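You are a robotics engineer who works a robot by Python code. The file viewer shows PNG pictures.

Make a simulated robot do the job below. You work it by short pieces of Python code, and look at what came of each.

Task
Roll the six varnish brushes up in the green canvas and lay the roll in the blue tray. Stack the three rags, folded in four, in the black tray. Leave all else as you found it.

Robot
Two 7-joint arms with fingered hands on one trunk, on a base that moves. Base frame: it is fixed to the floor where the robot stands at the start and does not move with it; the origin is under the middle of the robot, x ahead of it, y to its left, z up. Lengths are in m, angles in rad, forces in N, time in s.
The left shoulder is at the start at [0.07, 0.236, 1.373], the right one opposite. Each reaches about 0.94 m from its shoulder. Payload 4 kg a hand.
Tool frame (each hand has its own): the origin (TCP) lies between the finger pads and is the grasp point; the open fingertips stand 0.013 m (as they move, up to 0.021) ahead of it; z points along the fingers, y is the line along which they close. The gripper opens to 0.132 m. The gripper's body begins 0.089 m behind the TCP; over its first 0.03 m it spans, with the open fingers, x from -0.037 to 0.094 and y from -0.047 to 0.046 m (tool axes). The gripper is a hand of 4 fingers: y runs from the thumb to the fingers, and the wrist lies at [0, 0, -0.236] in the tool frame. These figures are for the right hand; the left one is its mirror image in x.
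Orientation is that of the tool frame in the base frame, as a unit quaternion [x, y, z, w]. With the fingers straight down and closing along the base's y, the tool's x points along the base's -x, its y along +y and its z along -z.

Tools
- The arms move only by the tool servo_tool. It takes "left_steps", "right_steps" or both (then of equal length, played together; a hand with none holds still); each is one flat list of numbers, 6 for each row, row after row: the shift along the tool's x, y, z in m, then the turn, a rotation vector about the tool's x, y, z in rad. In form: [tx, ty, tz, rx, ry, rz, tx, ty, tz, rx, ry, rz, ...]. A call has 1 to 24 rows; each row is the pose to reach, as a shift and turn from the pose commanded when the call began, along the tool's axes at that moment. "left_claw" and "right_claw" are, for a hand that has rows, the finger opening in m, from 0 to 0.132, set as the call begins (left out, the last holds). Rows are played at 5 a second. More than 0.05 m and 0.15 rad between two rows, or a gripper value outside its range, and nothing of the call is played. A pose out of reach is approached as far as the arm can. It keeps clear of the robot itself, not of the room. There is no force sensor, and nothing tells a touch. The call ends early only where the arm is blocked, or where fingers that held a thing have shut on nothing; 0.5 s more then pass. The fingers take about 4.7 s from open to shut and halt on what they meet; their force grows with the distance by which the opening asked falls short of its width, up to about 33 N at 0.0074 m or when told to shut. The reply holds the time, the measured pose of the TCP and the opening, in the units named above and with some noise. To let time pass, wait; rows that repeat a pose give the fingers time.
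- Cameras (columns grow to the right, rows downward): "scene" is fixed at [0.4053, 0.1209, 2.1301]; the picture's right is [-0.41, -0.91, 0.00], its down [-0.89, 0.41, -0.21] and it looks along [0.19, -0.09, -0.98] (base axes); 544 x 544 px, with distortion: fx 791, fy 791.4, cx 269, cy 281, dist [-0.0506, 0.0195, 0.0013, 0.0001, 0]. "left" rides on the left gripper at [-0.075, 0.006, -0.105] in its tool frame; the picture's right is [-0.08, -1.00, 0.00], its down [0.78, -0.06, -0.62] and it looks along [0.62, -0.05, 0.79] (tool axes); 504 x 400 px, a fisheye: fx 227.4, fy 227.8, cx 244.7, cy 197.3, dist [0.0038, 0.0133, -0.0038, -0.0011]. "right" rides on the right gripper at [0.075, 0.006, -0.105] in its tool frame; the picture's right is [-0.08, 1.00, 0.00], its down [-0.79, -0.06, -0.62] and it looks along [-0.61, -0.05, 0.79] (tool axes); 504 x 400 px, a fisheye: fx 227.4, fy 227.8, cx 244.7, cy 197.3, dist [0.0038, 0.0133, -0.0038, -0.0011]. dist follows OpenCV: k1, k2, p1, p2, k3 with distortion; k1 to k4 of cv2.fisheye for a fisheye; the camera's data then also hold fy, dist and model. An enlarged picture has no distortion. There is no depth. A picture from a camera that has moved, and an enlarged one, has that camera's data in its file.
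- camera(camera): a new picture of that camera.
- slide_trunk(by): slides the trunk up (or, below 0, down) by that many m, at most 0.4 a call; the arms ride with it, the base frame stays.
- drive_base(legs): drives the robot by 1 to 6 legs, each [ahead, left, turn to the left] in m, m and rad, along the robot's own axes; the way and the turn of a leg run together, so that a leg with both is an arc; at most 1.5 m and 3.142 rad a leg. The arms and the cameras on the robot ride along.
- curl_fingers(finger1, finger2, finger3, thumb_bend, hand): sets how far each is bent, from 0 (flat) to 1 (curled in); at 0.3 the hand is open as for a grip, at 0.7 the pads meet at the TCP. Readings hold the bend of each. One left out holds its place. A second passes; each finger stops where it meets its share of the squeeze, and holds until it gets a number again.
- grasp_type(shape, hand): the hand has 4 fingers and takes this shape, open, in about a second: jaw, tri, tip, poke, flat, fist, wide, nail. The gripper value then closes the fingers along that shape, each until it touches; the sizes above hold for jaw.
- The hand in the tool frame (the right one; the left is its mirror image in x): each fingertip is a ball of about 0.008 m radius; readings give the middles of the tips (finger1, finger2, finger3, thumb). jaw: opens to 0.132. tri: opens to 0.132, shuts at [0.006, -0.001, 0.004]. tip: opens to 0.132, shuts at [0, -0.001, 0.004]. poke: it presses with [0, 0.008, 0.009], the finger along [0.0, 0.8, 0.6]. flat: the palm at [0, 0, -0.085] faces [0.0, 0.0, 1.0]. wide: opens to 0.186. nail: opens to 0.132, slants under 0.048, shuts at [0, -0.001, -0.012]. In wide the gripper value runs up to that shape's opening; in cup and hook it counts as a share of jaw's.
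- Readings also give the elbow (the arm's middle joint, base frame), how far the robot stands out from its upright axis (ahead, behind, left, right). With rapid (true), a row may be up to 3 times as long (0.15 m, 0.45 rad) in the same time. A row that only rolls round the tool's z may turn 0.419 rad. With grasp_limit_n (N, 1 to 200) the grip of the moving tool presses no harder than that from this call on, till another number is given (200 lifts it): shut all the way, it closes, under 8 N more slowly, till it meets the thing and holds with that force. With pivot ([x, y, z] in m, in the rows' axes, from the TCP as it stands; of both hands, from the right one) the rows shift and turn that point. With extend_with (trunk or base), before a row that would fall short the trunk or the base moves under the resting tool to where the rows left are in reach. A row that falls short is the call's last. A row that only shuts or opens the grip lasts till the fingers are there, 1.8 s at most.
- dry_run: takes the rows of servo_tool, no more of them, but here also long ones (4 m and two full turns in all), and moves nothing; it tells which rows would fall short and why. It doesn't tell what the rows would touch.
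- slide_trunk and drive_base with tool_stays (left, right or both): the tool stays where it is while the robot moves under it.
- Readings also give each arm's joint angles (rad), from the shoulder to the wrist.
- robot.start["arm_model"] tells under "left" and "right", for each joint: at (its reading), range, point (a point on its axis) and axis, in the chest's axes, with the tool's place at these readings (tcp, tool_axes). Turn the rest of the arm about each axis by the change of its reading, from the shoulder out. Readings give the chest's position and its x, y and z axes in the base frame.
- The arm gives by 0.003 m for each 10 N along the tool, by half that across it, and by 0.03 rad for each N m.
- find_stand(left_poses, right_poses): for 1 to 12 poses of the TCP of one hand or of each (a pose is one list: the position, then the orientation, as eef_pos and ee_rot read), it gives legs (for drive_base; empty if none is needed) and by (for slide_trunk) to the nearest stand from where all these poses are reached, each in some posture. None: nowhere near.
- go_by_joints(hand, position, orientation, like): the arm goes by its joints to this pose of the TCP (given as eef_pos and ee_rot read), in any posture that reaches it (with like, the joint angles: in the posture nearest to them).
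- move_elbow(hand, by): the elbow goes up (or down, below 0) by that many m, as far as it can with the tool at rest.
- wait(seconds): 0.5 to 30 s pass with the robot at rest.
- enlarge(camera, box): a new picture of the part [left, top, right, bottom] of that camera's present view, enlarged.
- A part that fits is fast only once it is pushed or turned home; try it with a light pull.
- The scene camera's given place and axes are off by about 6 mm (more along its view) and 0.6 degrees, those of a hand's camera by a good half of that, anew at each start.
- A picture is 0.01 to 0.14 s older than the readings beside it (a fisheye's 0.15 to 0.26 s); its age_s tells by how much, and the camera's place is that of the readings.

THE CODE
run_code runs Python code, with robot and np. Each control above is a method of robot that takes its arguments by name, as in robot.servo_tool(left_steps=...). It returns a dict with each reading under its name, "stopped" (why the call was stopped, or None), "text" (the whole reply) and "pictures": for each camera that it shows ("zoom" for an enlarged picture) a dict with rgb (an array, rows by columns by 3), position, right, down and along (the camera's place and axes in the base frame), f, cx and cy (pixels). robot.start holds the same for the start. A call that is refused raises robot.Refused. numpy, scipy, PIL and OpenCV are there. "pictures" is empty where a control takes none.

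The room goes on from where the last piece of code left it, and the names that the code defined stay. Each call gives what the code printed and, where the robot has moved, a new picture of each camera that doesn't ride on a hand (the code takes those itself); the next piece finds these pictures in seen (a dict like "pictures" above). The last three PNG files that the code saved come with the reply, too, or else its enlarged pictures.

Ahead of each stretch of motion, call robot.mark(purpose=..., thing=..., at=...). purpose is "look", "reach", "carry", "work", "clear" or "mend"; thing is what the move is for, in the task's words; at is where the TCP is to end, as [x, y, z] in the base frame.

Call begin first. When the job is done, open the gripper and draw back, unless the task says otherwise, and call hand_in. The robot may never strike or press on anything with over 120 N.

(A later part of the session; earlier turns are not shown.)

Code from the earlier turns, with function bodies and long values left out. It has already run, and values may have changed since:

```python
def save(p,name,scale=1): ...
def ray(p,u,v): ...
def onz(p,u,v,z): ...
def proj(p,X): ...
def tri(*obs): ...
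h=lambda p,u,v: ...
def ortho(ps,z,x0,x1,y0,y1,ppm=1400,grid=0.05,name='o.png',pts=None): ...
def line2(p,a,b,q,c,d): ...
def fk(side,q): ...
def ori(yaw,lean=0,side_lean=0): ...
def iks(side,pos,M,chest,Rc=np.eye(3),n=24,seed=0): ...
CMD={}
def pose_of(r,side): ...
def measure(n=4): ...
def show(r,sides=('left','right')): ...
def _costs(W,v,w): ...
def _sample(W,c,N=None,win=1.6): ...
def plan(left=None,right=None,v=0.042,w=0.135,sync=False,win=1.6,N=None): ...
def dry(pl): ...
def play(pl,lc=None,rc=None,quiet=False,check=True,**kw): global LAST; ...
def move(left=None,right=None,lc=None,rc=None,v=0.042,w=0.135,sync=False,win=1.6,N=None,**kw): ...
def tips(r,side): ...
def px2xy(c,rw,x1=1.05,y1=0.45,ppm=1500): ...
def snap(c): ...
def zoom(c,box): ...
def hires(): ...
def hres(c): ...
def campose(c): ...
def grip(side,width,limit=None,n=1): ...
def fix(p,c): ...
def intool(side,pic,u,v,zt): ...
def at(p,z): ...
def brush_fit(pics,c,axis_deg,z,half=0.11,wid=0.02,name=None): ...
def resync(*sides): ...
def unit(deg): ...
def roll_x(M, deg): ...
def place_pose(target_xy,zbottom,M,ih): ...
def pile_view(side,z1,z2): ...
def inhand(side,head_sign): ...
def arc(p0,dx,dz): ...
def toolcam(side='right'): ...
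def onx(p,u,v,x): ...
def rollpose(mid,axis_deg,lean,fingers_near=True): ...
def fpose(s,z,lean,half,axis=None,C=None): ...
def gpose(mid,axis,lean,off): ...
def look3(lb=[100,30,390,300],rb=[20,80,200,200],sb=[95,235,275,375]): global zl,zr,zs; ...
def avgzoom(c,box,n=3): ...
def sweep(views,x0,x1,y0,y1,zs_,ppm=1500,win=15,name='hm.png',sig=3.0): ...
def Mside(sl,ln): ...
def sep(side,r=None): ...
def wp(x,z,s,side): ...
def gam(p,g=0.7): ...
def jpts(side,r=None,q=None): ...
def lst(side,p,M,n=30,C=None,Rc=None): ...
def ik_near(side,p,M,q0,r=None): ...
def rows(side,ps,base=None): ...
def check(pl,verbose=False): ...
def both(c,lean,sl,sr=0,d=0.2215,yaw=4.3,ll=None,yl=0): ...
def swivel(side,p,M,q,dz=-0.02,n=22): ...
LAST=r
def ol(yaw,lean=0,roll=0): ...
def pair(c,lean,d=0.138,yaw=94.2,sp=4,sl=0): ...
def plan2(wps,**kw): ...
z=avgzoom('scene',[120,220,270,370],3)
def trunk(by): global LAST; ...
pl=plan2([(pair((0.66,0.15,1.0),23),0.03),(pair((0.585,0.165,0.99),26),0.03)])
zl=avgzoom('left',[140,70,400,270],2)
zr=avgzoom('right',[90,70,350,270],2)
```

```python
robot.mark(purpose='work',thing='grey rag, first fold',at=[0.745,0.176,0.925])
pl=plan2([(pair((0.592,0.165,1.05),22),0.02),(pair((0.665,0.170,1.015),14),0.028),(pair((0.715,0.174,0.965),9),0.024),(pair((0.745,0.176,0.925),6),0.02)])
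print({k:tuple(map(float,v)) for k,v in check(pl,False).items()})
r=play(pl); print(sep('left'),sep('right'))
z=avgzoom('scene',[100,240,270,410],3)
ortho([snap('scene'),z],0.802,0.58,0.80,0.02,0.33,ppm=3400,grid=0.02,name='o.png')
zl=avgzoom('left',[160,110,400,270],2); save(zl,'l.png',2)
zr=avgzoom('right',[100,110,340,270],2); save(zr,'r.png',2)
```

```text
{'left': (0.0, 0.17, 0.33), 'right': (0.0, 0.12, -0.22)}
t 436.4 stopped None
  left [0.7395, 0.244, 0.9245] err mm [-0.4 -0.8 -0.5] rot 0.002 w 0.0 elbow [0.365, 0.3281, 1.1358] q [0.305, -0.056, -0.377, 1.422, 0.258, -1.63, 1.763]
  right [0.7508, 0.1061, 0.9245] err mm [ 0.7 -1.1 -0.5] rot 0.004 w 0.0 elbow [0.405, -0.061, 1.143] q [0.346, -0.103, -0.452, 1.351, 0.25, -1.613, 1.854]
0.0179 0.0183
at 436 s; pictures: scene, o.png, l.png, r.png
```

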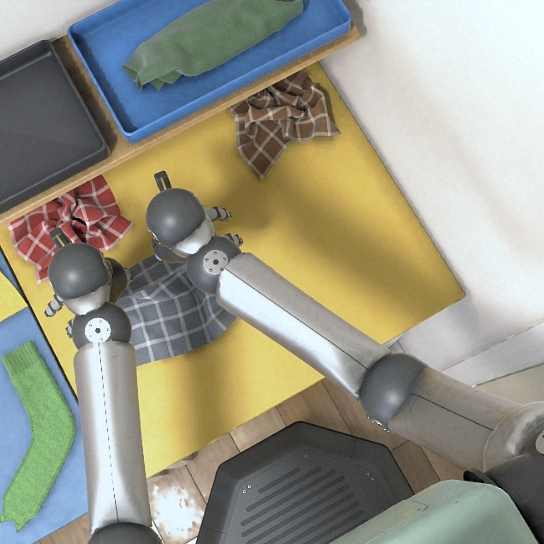

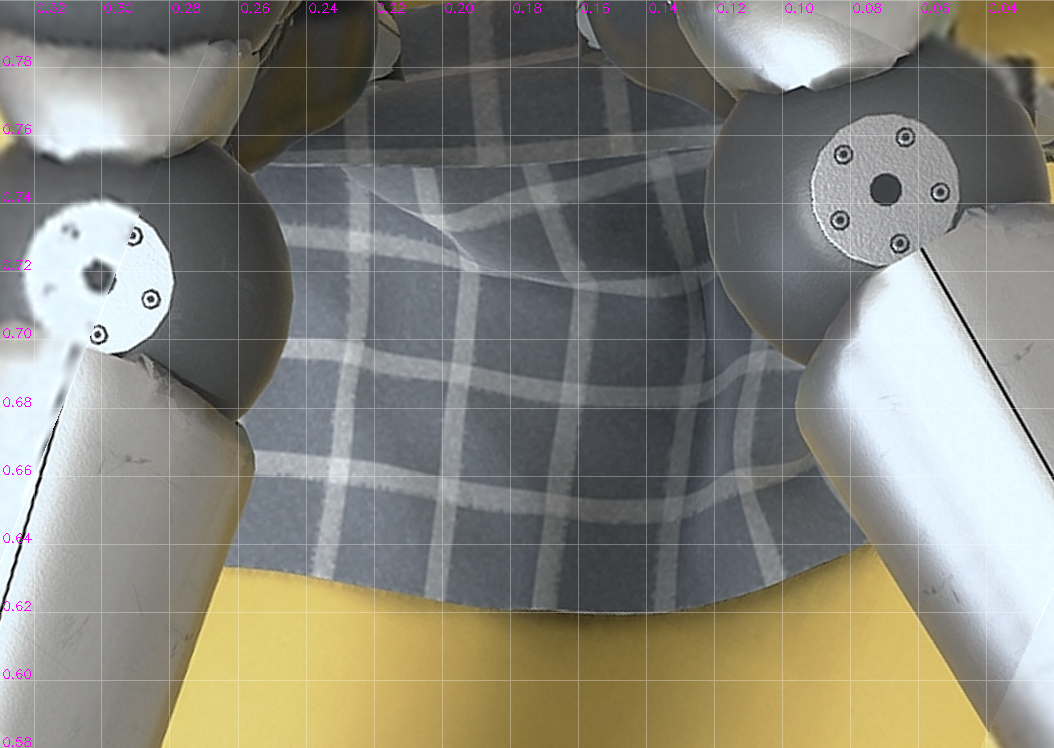

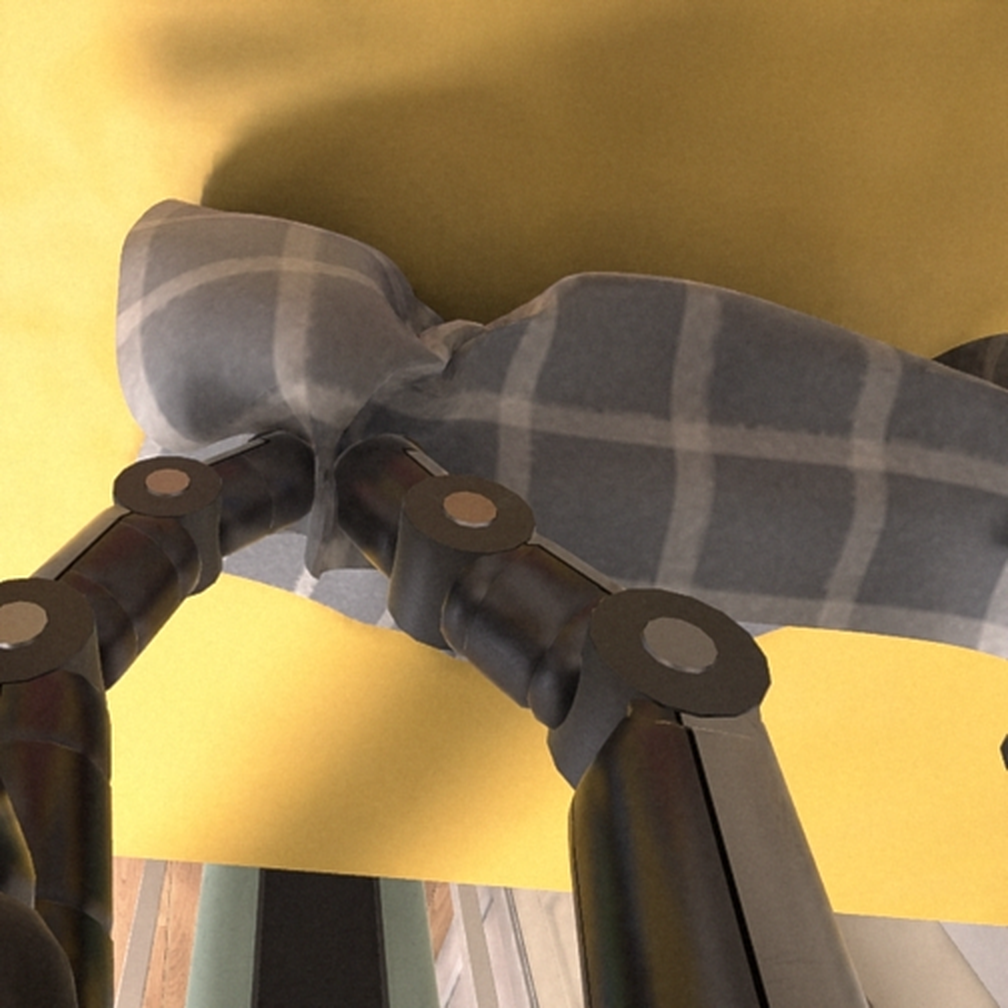

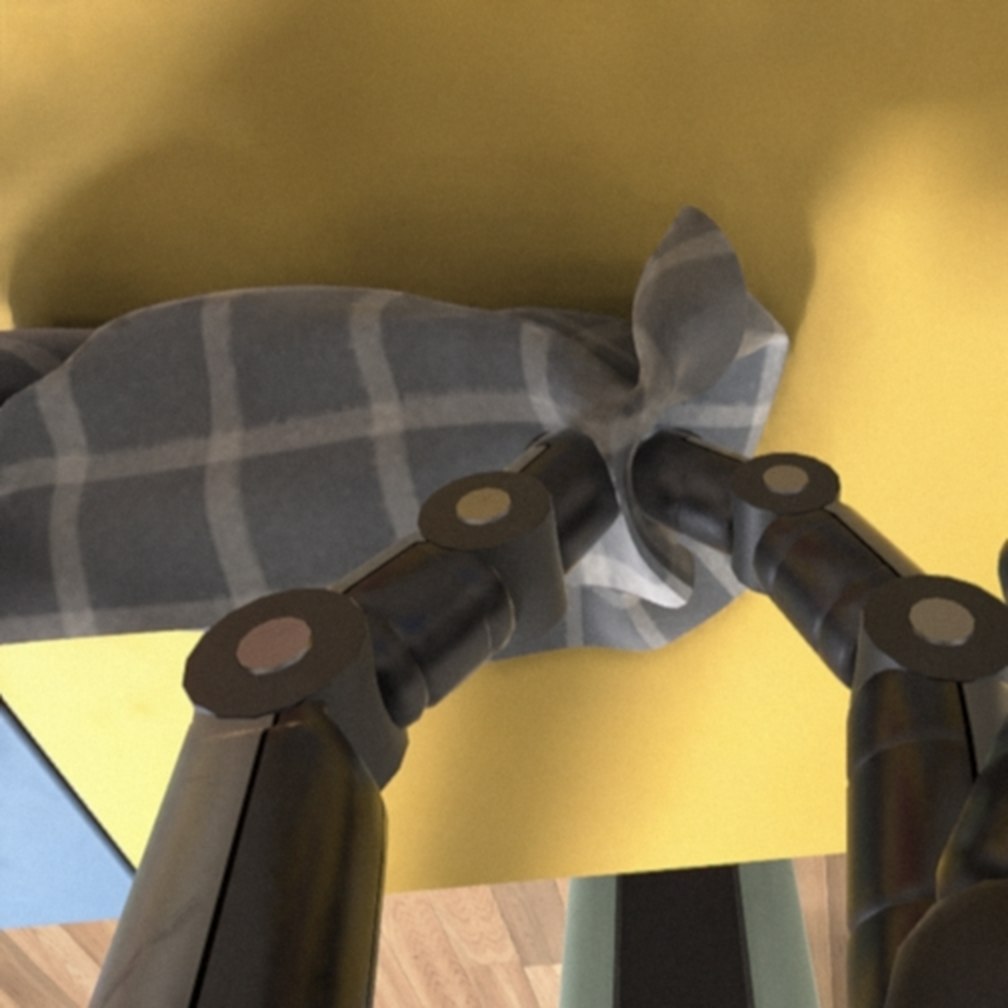

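```python
for p in [(225,577),(300,597),(380,628),(140,450),(150,200)]: print('L',p,onz(zl,p[0]/2,p[1]/2,0.802).round(3))
for p in [(500,660),(660,648),(740,595),(750,455),(787,342)]: print('R',p,onz(zr,p[0]/2,p[1]/2,0.802).round(3))
```

```text
L (225, 577) [0.635 0.259 0.802]
L (300, 597) [0.632 0.231 0.802]
L (380, 628) [0.624 0.198 0.802]
L (140, 450) [0.679 0.294 0.802]
L (150, 200) [0.756 0.299 0.802]
R (500, 660) [0.615 0.163 0.802]
R (660, 648) [0.617 0.102 0.802]
R (740, 595) [0.64  0.072 0.802]
R (750, 455) [0.696 0.068 0.802]
R (787, 342) [0.733 0.057 0.802]
at 436 s; pictures: none, as the robot has not moved
```

```python
robot.mark(purpose='work',thing='grey rag, first fold',at=[0.652,0.170,0.826])
pl=plan2([(pair((0.735,0.175,0.895),5),0.018),(pair((0.69,0.172,0.862),4,yaw=93),0.02),(pair((0.652,0.170,0.828),3,yaw=92),0.016)])
print({k:tuple(map(float,v)) for k,v in check(pl,False).items()})
r=play(pl); print(sep('left'),sep('right'))
z=avgzoom('scene',[90,230,270,410],3)
ortho([snap('scene'),z],0.805,0.58,0.82,0.02,0.33,ppm=3400,grid=0.02,name='o.png')
pl_=snap('left'); save(pl_,'l.png',2)
pr=snap('right'); save(pr,'r.png',2)
```

```text
{'left': (0.0, 0.33, 0.32), 'right': (0.0, 0.29, -0.07)}
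t 439.1 stopped None
  left [0.6501, 0.2381, 0.8274] err mm [ 0.5 -0.9 -0.6] rot 0.004 w 0.0 elbow [0.2919, 0.328, 1.1139] q [0.086, -0.04, -0.391, 1.426, 0.271, -1.464, 1.724]
  right [0.656, 0.1005, 0.8272] err mm [ 1.6 -0.5 -0.8] rot 0.005 w 0.0 elbow [0.3339, -0.0751, 1.118] q [0.126, -0.073, -0.51, 1.363, 0.318, -1.456, 1.881]
0.0179 0.0176
at 441 s; pictures: scene, o.png, l.png, r.png
```

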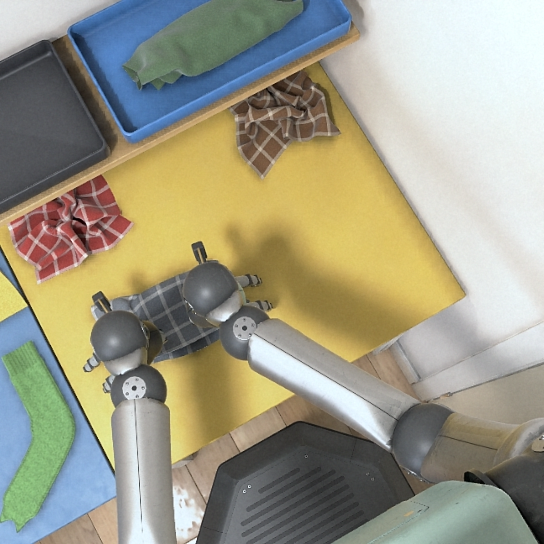

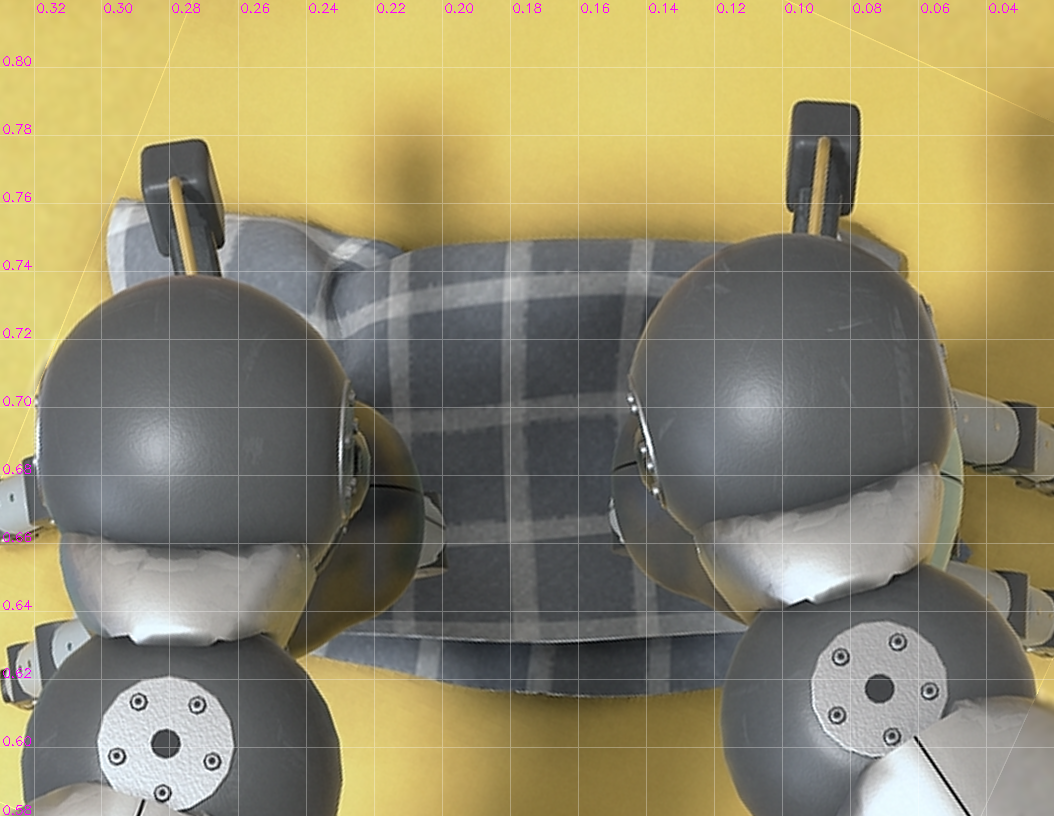

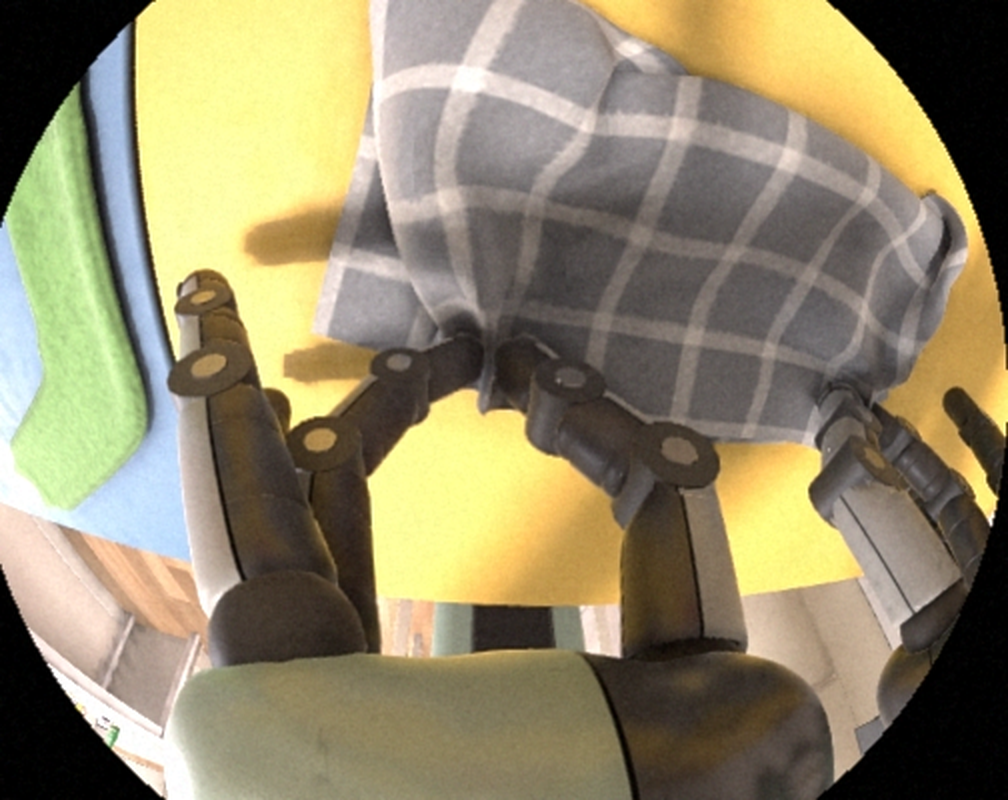

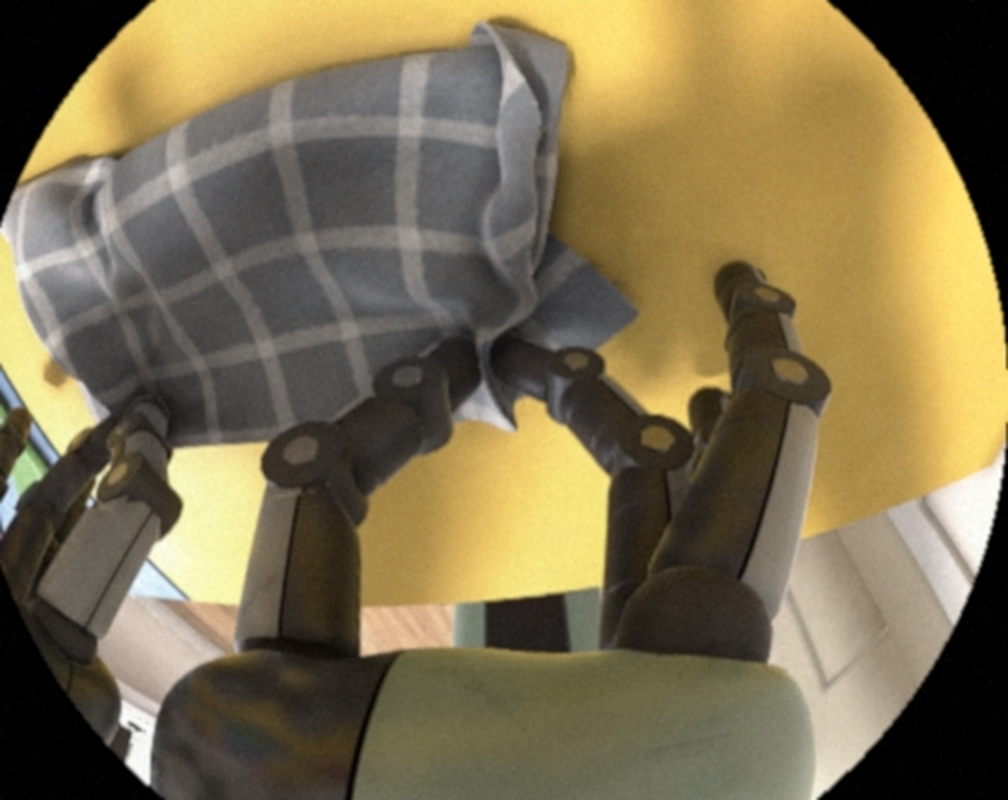

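```python
robot.mark(purpose='clear',thing='grey rag, spread the corners and let go',at=[0.652,0.168,0.87])
pl=plan2([(pair((0.651,0.168,0.8145),2,d=0.140,yaw=92,sp=1),0.008)],win=1.0)
r=play(pl)
pl=plan2([(pair((0.651,0.168,0.8145),2,d=0.180,yaw=92,sp=1),0.003)],win=1.0)
print(len(pl['left']))
r=play(pl,lc=0.04,rc=0.04)
save(snap('left'),'l.png',2); save(snap('right'),'r.png',2)
```

```text
t 442.1 stopped None
  left [0.6493, 0.2373, 0.8174] err mm [ 0.7 -0.7  2.9] rot 0.004 w 0.0 elbow [0.2959, 0.3239, 1.115] q [0.098, -0.056, -0.368, 1.375, 0.237, -1.445, 1.686]
  right [0.6549, 0.0983, 0.8165] err mm [1.5 0.3 2. ] rot 0.006 w 0.0 elbow [0.335, -0.071, 1.1191] q [0.129, -0.087, -0.473, 1.319, 0.274, -1.433, 1.836]
8
t 444.3 stopped None
  left [0.6474, 0.2577, 0.8144] err mm [-0.5 -0.2 -0.1] rot 0.002 w 0.0176 elbow [0.2909, 0.329, 1.1141] q [0.082, -0.044, -0.321, 1.393, 0.22, -1.445, 1.656]
  right [0.6552, 0.0765, 0.8157] err mm [ 1.1 -1.6  1.2] rot 0.005 w 0.0409 elbow [0.3279, -0.079, 1.1161] q [0.105, -0.066, -0.433, 1.358, 0.262, -1.44, 1.806]
at 445 s; pictures: scene, l.png, r.png
```

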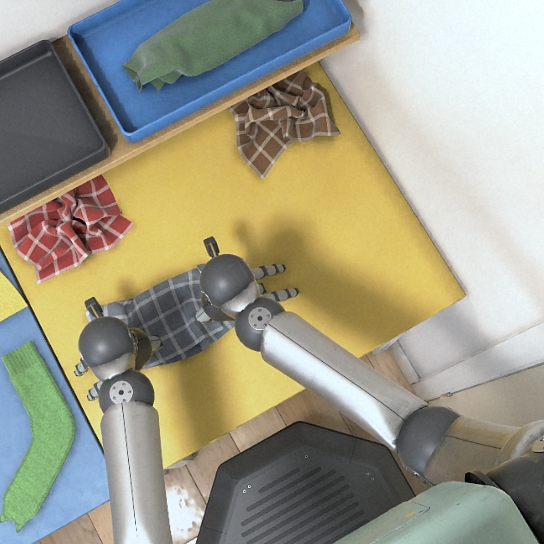

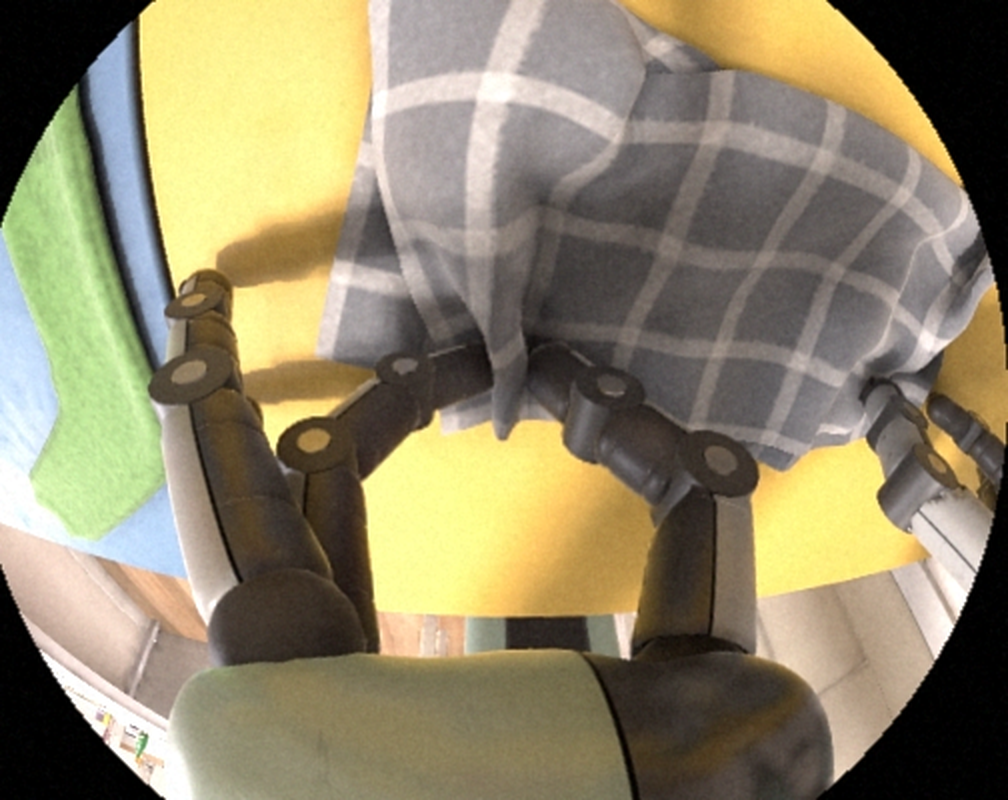

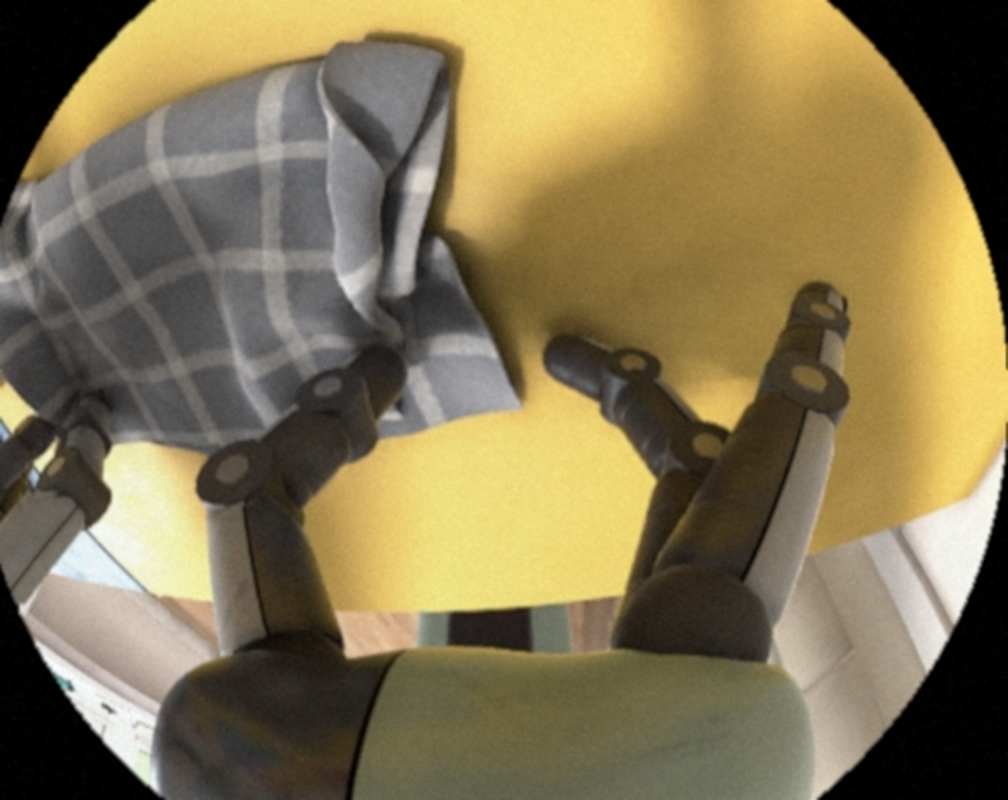

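```python
print(LAST['left_fingertips'],LAST['left_bend'],LAST['right_fingertips'],LAST['right_bend'])
pl_=snap('left'); save(pl_,'l.png',2); pr=avgzoom('right',[100,0,300,240],2); save(pr,'r.png',2)
z=avgzoom('scene',[90,230,270,410],3)
ortho([snap('scene'),z],0.805,0.58,0.82,0.02,0.35,ppm=3200,grid=0.02,name='o.png')
```

```text
[[-0.0227, 0.0863, 0.0], [0.0001, 0.0106, 0.0028], [0.0229, 0.0858, -0.0004], [0.0002, -0.0158, 0.0017]] [0.18, 0.7, 0.19, 0.64] [[0.0235, 0.0992, -0.0091], [0.0003, 0.0265, 0.0047], [-0.0229, 0.1029, -0.0125], [0.0008, -0.0303, 0.0032]] [0.04, 0.58, 0.0, 0.57]
at 445 s; pictures: l.png, r.png, o.png
```

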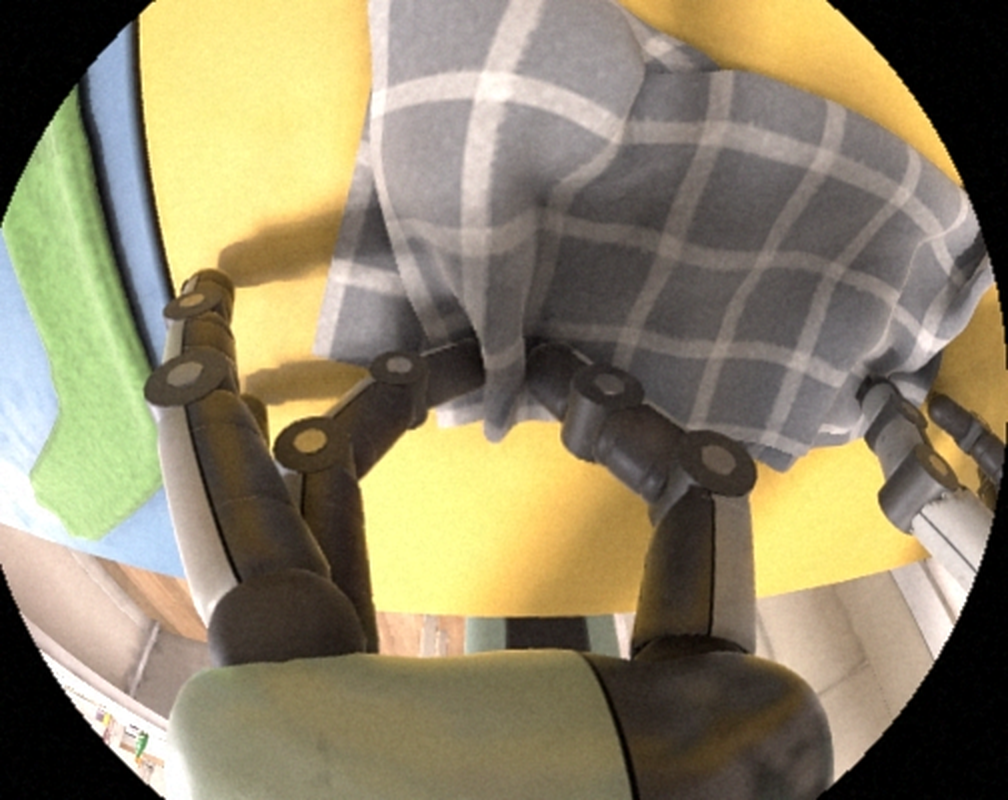

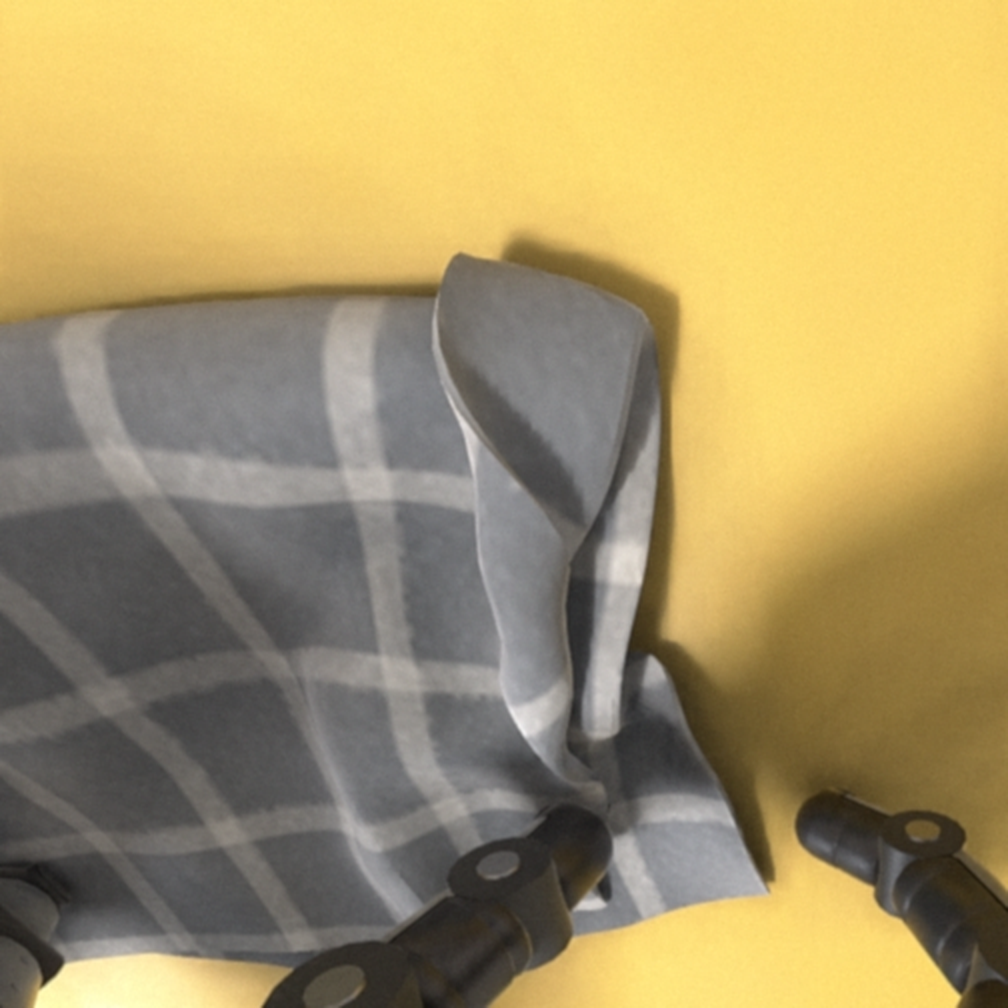

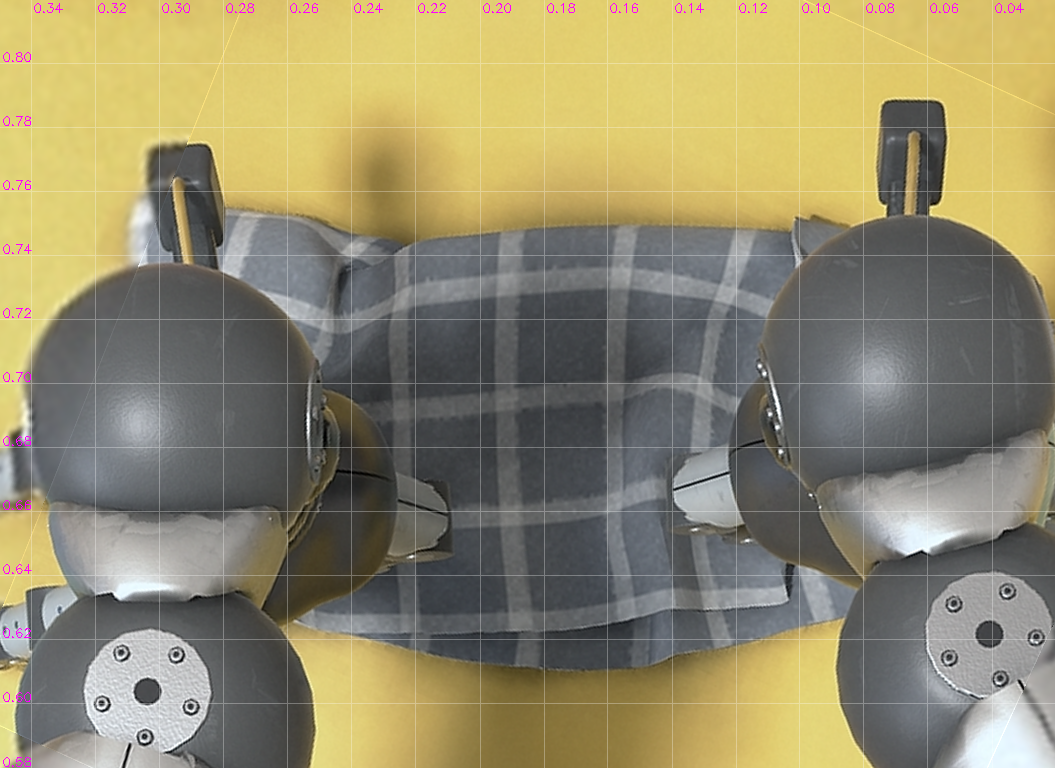

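```python
robot.mark(purpose='clear',thing='grey rag',at=[0.60,0.168,0.90])
pl=plan2([(pair((0.651,0.168,0.822),2,d=0.180,yaw=92,sp=1),0.003),(pair((0.648,0.168,0.845),4,d=0.195,yaw=92,sp=1),0.008),(pair((0.62,0.168,0.905),12,d=0.27,yaw=94,sp=0),0.03)])
print({k:tuple(map(float,v)) for k,v in check(pl,False).items()})
r=play(pl)
z=avgzoom('scene',[90,230,270,410],3)
ortho([snap('scene'),z],0.805,0.58,0.82,0.02,0.35,ppm=3200,grid=0.02,name='o.png')
pl_=snap('left'); save(pl_,'l.png',2); pr=snap('right'); save(pr,'r.png',2)
```

```text
{'left': (0.0, 0.35, 0.33), 'right': (0.0, 0.33, -0.16)}
t 446.9 stopped None
  left [0.6098, 0.302, 0.9042] err mm [-0.8 -0.7 -0.8] rot 0.003 w 0.0409 elbow [0.2118, 0.3778, 1.1099] q [-0.134, 0.115, -0.342, 1.894, 0.283, -1.532, 1.646]
  right [0.6299, 0.0325, 0.9043] err mm [ 0.5 -0.8 -0.7] rot 0.005 w 0.0398 elbow [0.277, -0.1569, 1.11] q [-0.056, 0.154, -0.531, 1.852, 0.328, -1.548, 1.799]
at 447 s; pictures: scene, o.png, l.png, r.png
```

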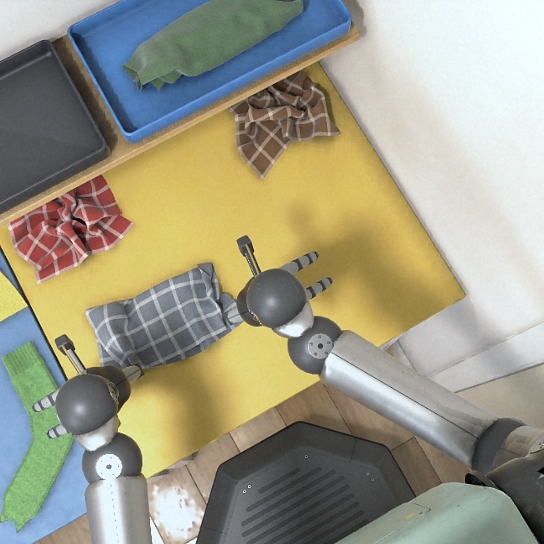

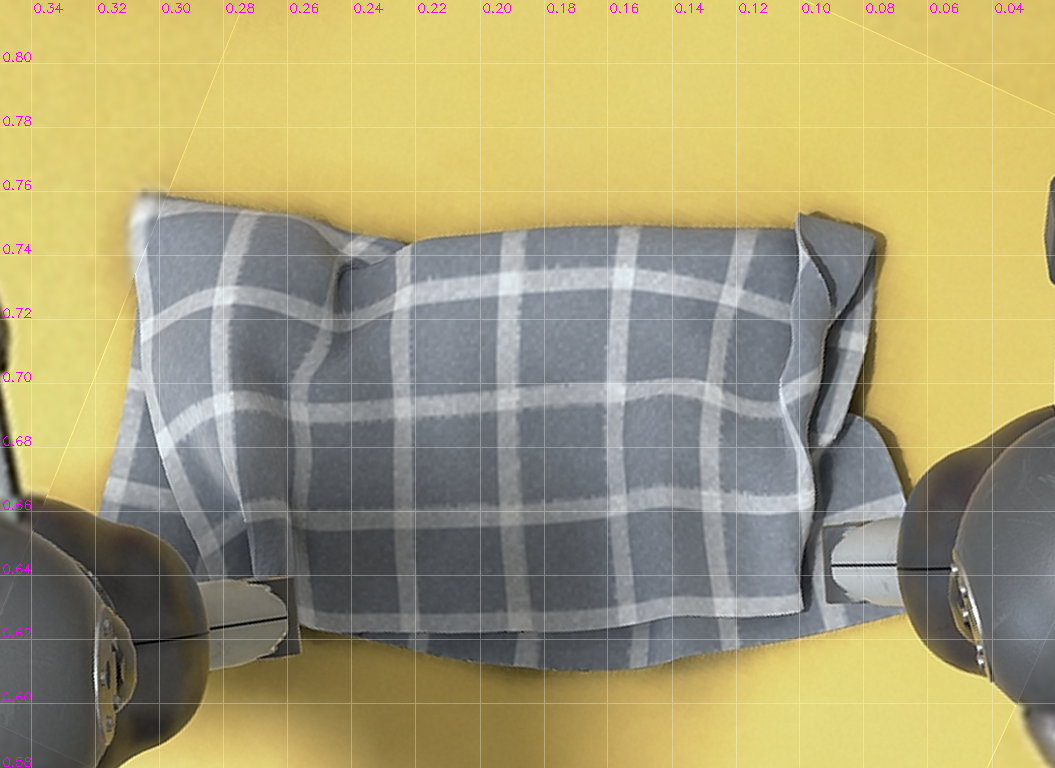

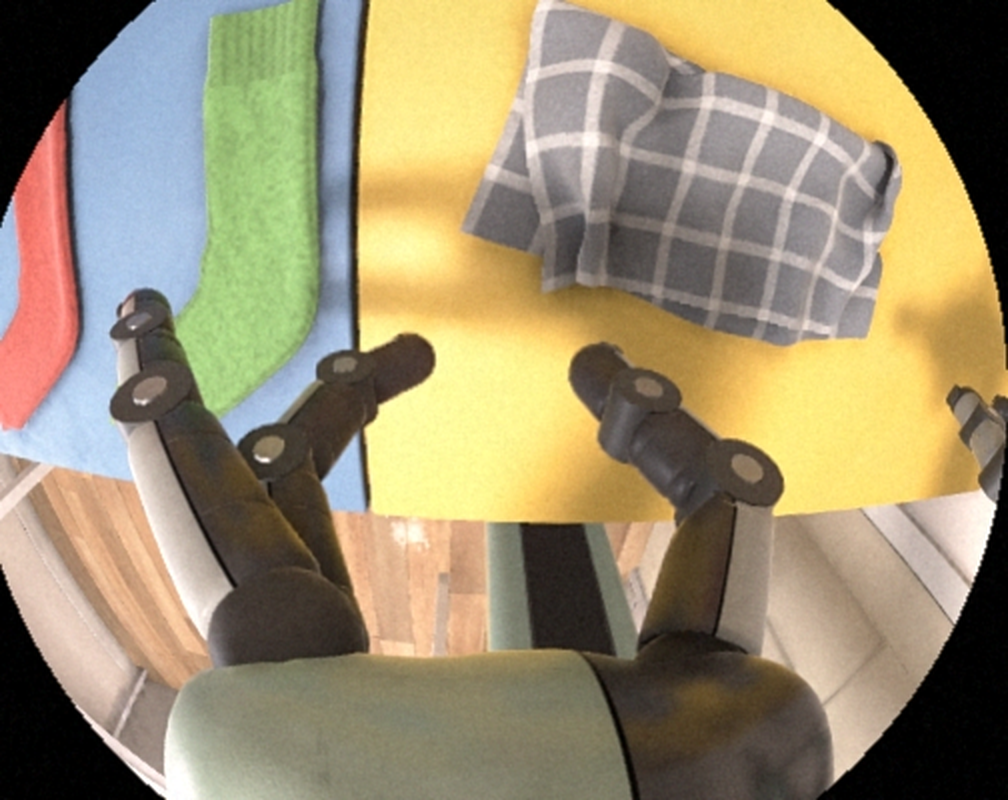

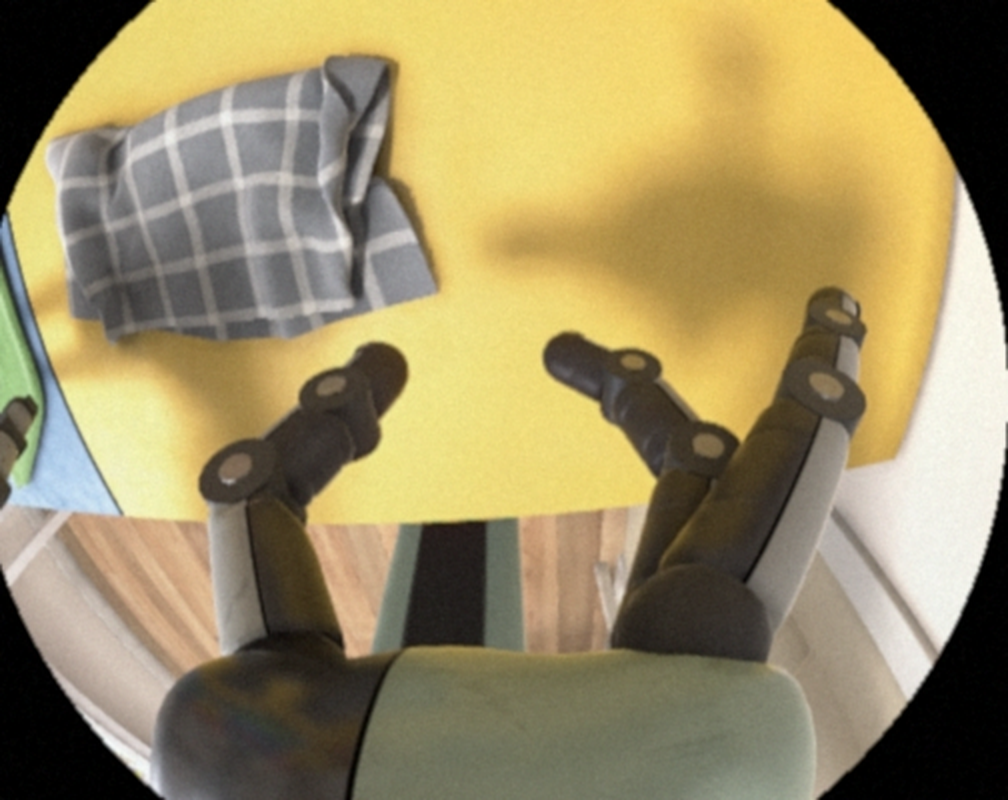

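```python
zr=avgzoom('right',[120,15,240,175],3); save(zr,'r.png',2)
zs=avgzoom('scene',[170,250,260,340],3); save(zs,'s.png',2)
zl=avgzoom('left',[225,0,345,150],3); save(zl,'l.png',2)
print(zr['rgb'].shape,zs['rgb'].shape,zl['rgb'].shape)
```

```text
(504, 504, 3) (544, 544, 3) (504, 504, 3)
at 447 s; pictures: r.png, s.png, l.png
```

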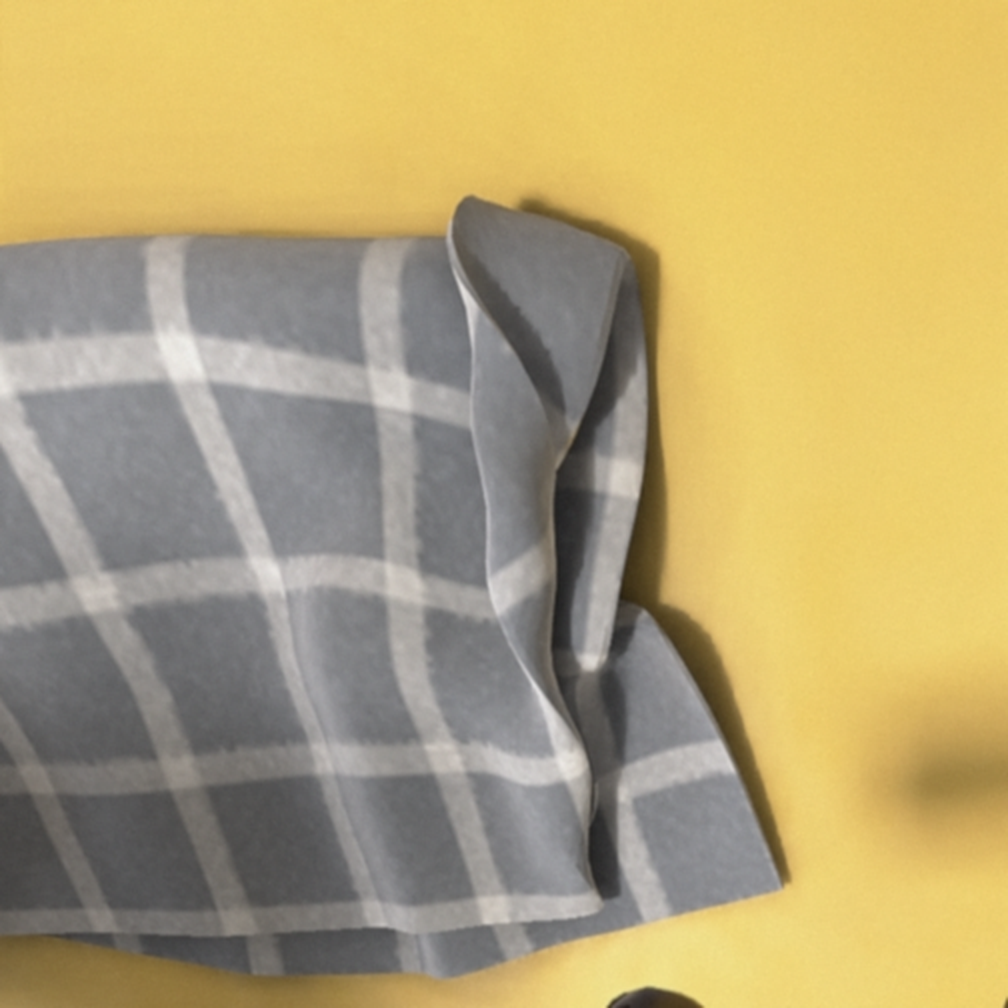

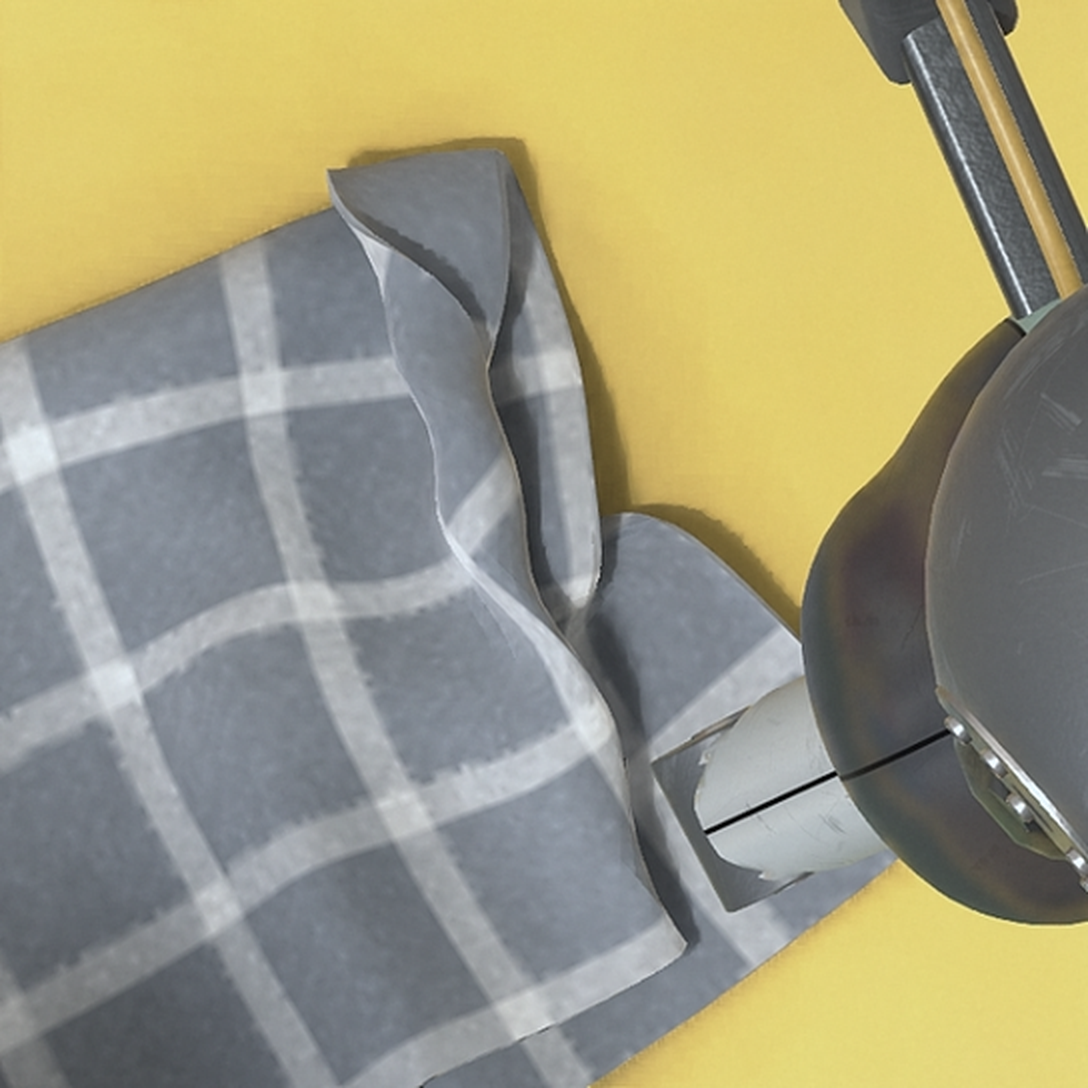

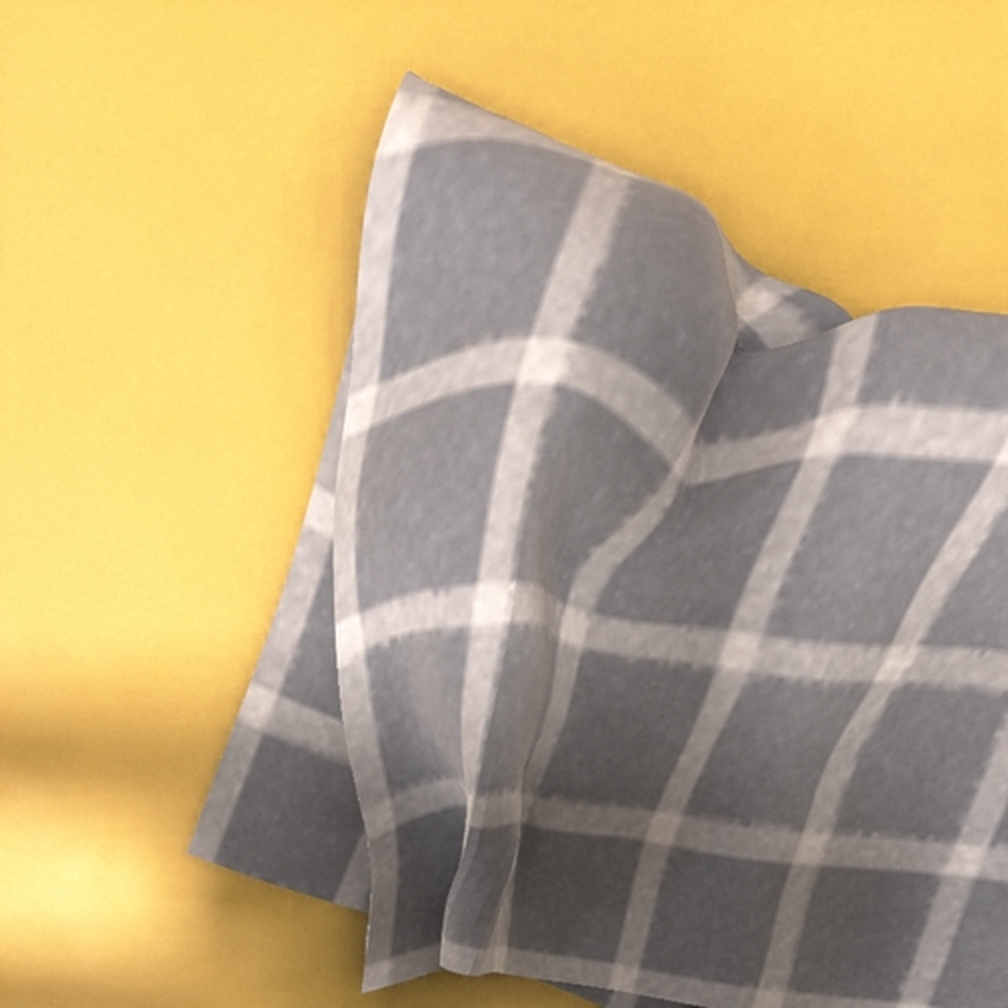

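```python
print('cuff tip',tri(h(zr,473,197),h(zs,332,172)))
print('cuff right',tri(h(zr,625,252),h(zs,502,153)))
print('ridge st2',tri(h(zr,490,595),h(zs,450,540)))
print('ridge st1',tri(h(zr,575,765),h(zs,597,722)))
print('top corner',tri(h(zr,602,905),h(zs,688,945)))
print('cross 3/2',tri(h(zr,392,385),h(zs,258,398)))
print('cross 2/2',tri(h(zr,400,585),h(zs,312,600)))
print('cross 3/3',tri(h(zr,178,352),h(zs,30,455)))
print('side',tri(h(zr,640,478),h(zs,580,368)))
zs2=avgzoom('scene',[75,285,165,375],3); save(zs2,'s.png',2)
```

```text
cuff tip (array([0.7507, 0.1   , 0.8141]), [0.0002, 0.0002])
cuff right (array([0.7453, 0.0766, 0.8064]), [0.0003, 0.0003])
ridge st2 (array([0.6916, 0.1058, 0.8237]), [0.001, 0.001])
ridge st1 (array([0.6603, 0.0969, 0.818 ]), [0.0015, 0.0015])
top corner (array([0.6279, 0.098 , 0.81  ]), [0.0011, 0.0011])
cross 3/2 (array([0.726 , 0.1226, 0.809 ]), [0.0002, 0.0002])
cross 2/2 (array([0.6938, 0.1269, 0.8146]), [0.0009, 0.0009])
cross 3/3 (array([0.7292, 0.155 , 0.8194]), [0.0001, 0.0001])
side (array([0.7119, 0.079 , 0.8037]), [0.0002, 0.0002])
at 447 s; pictures: s.png
```

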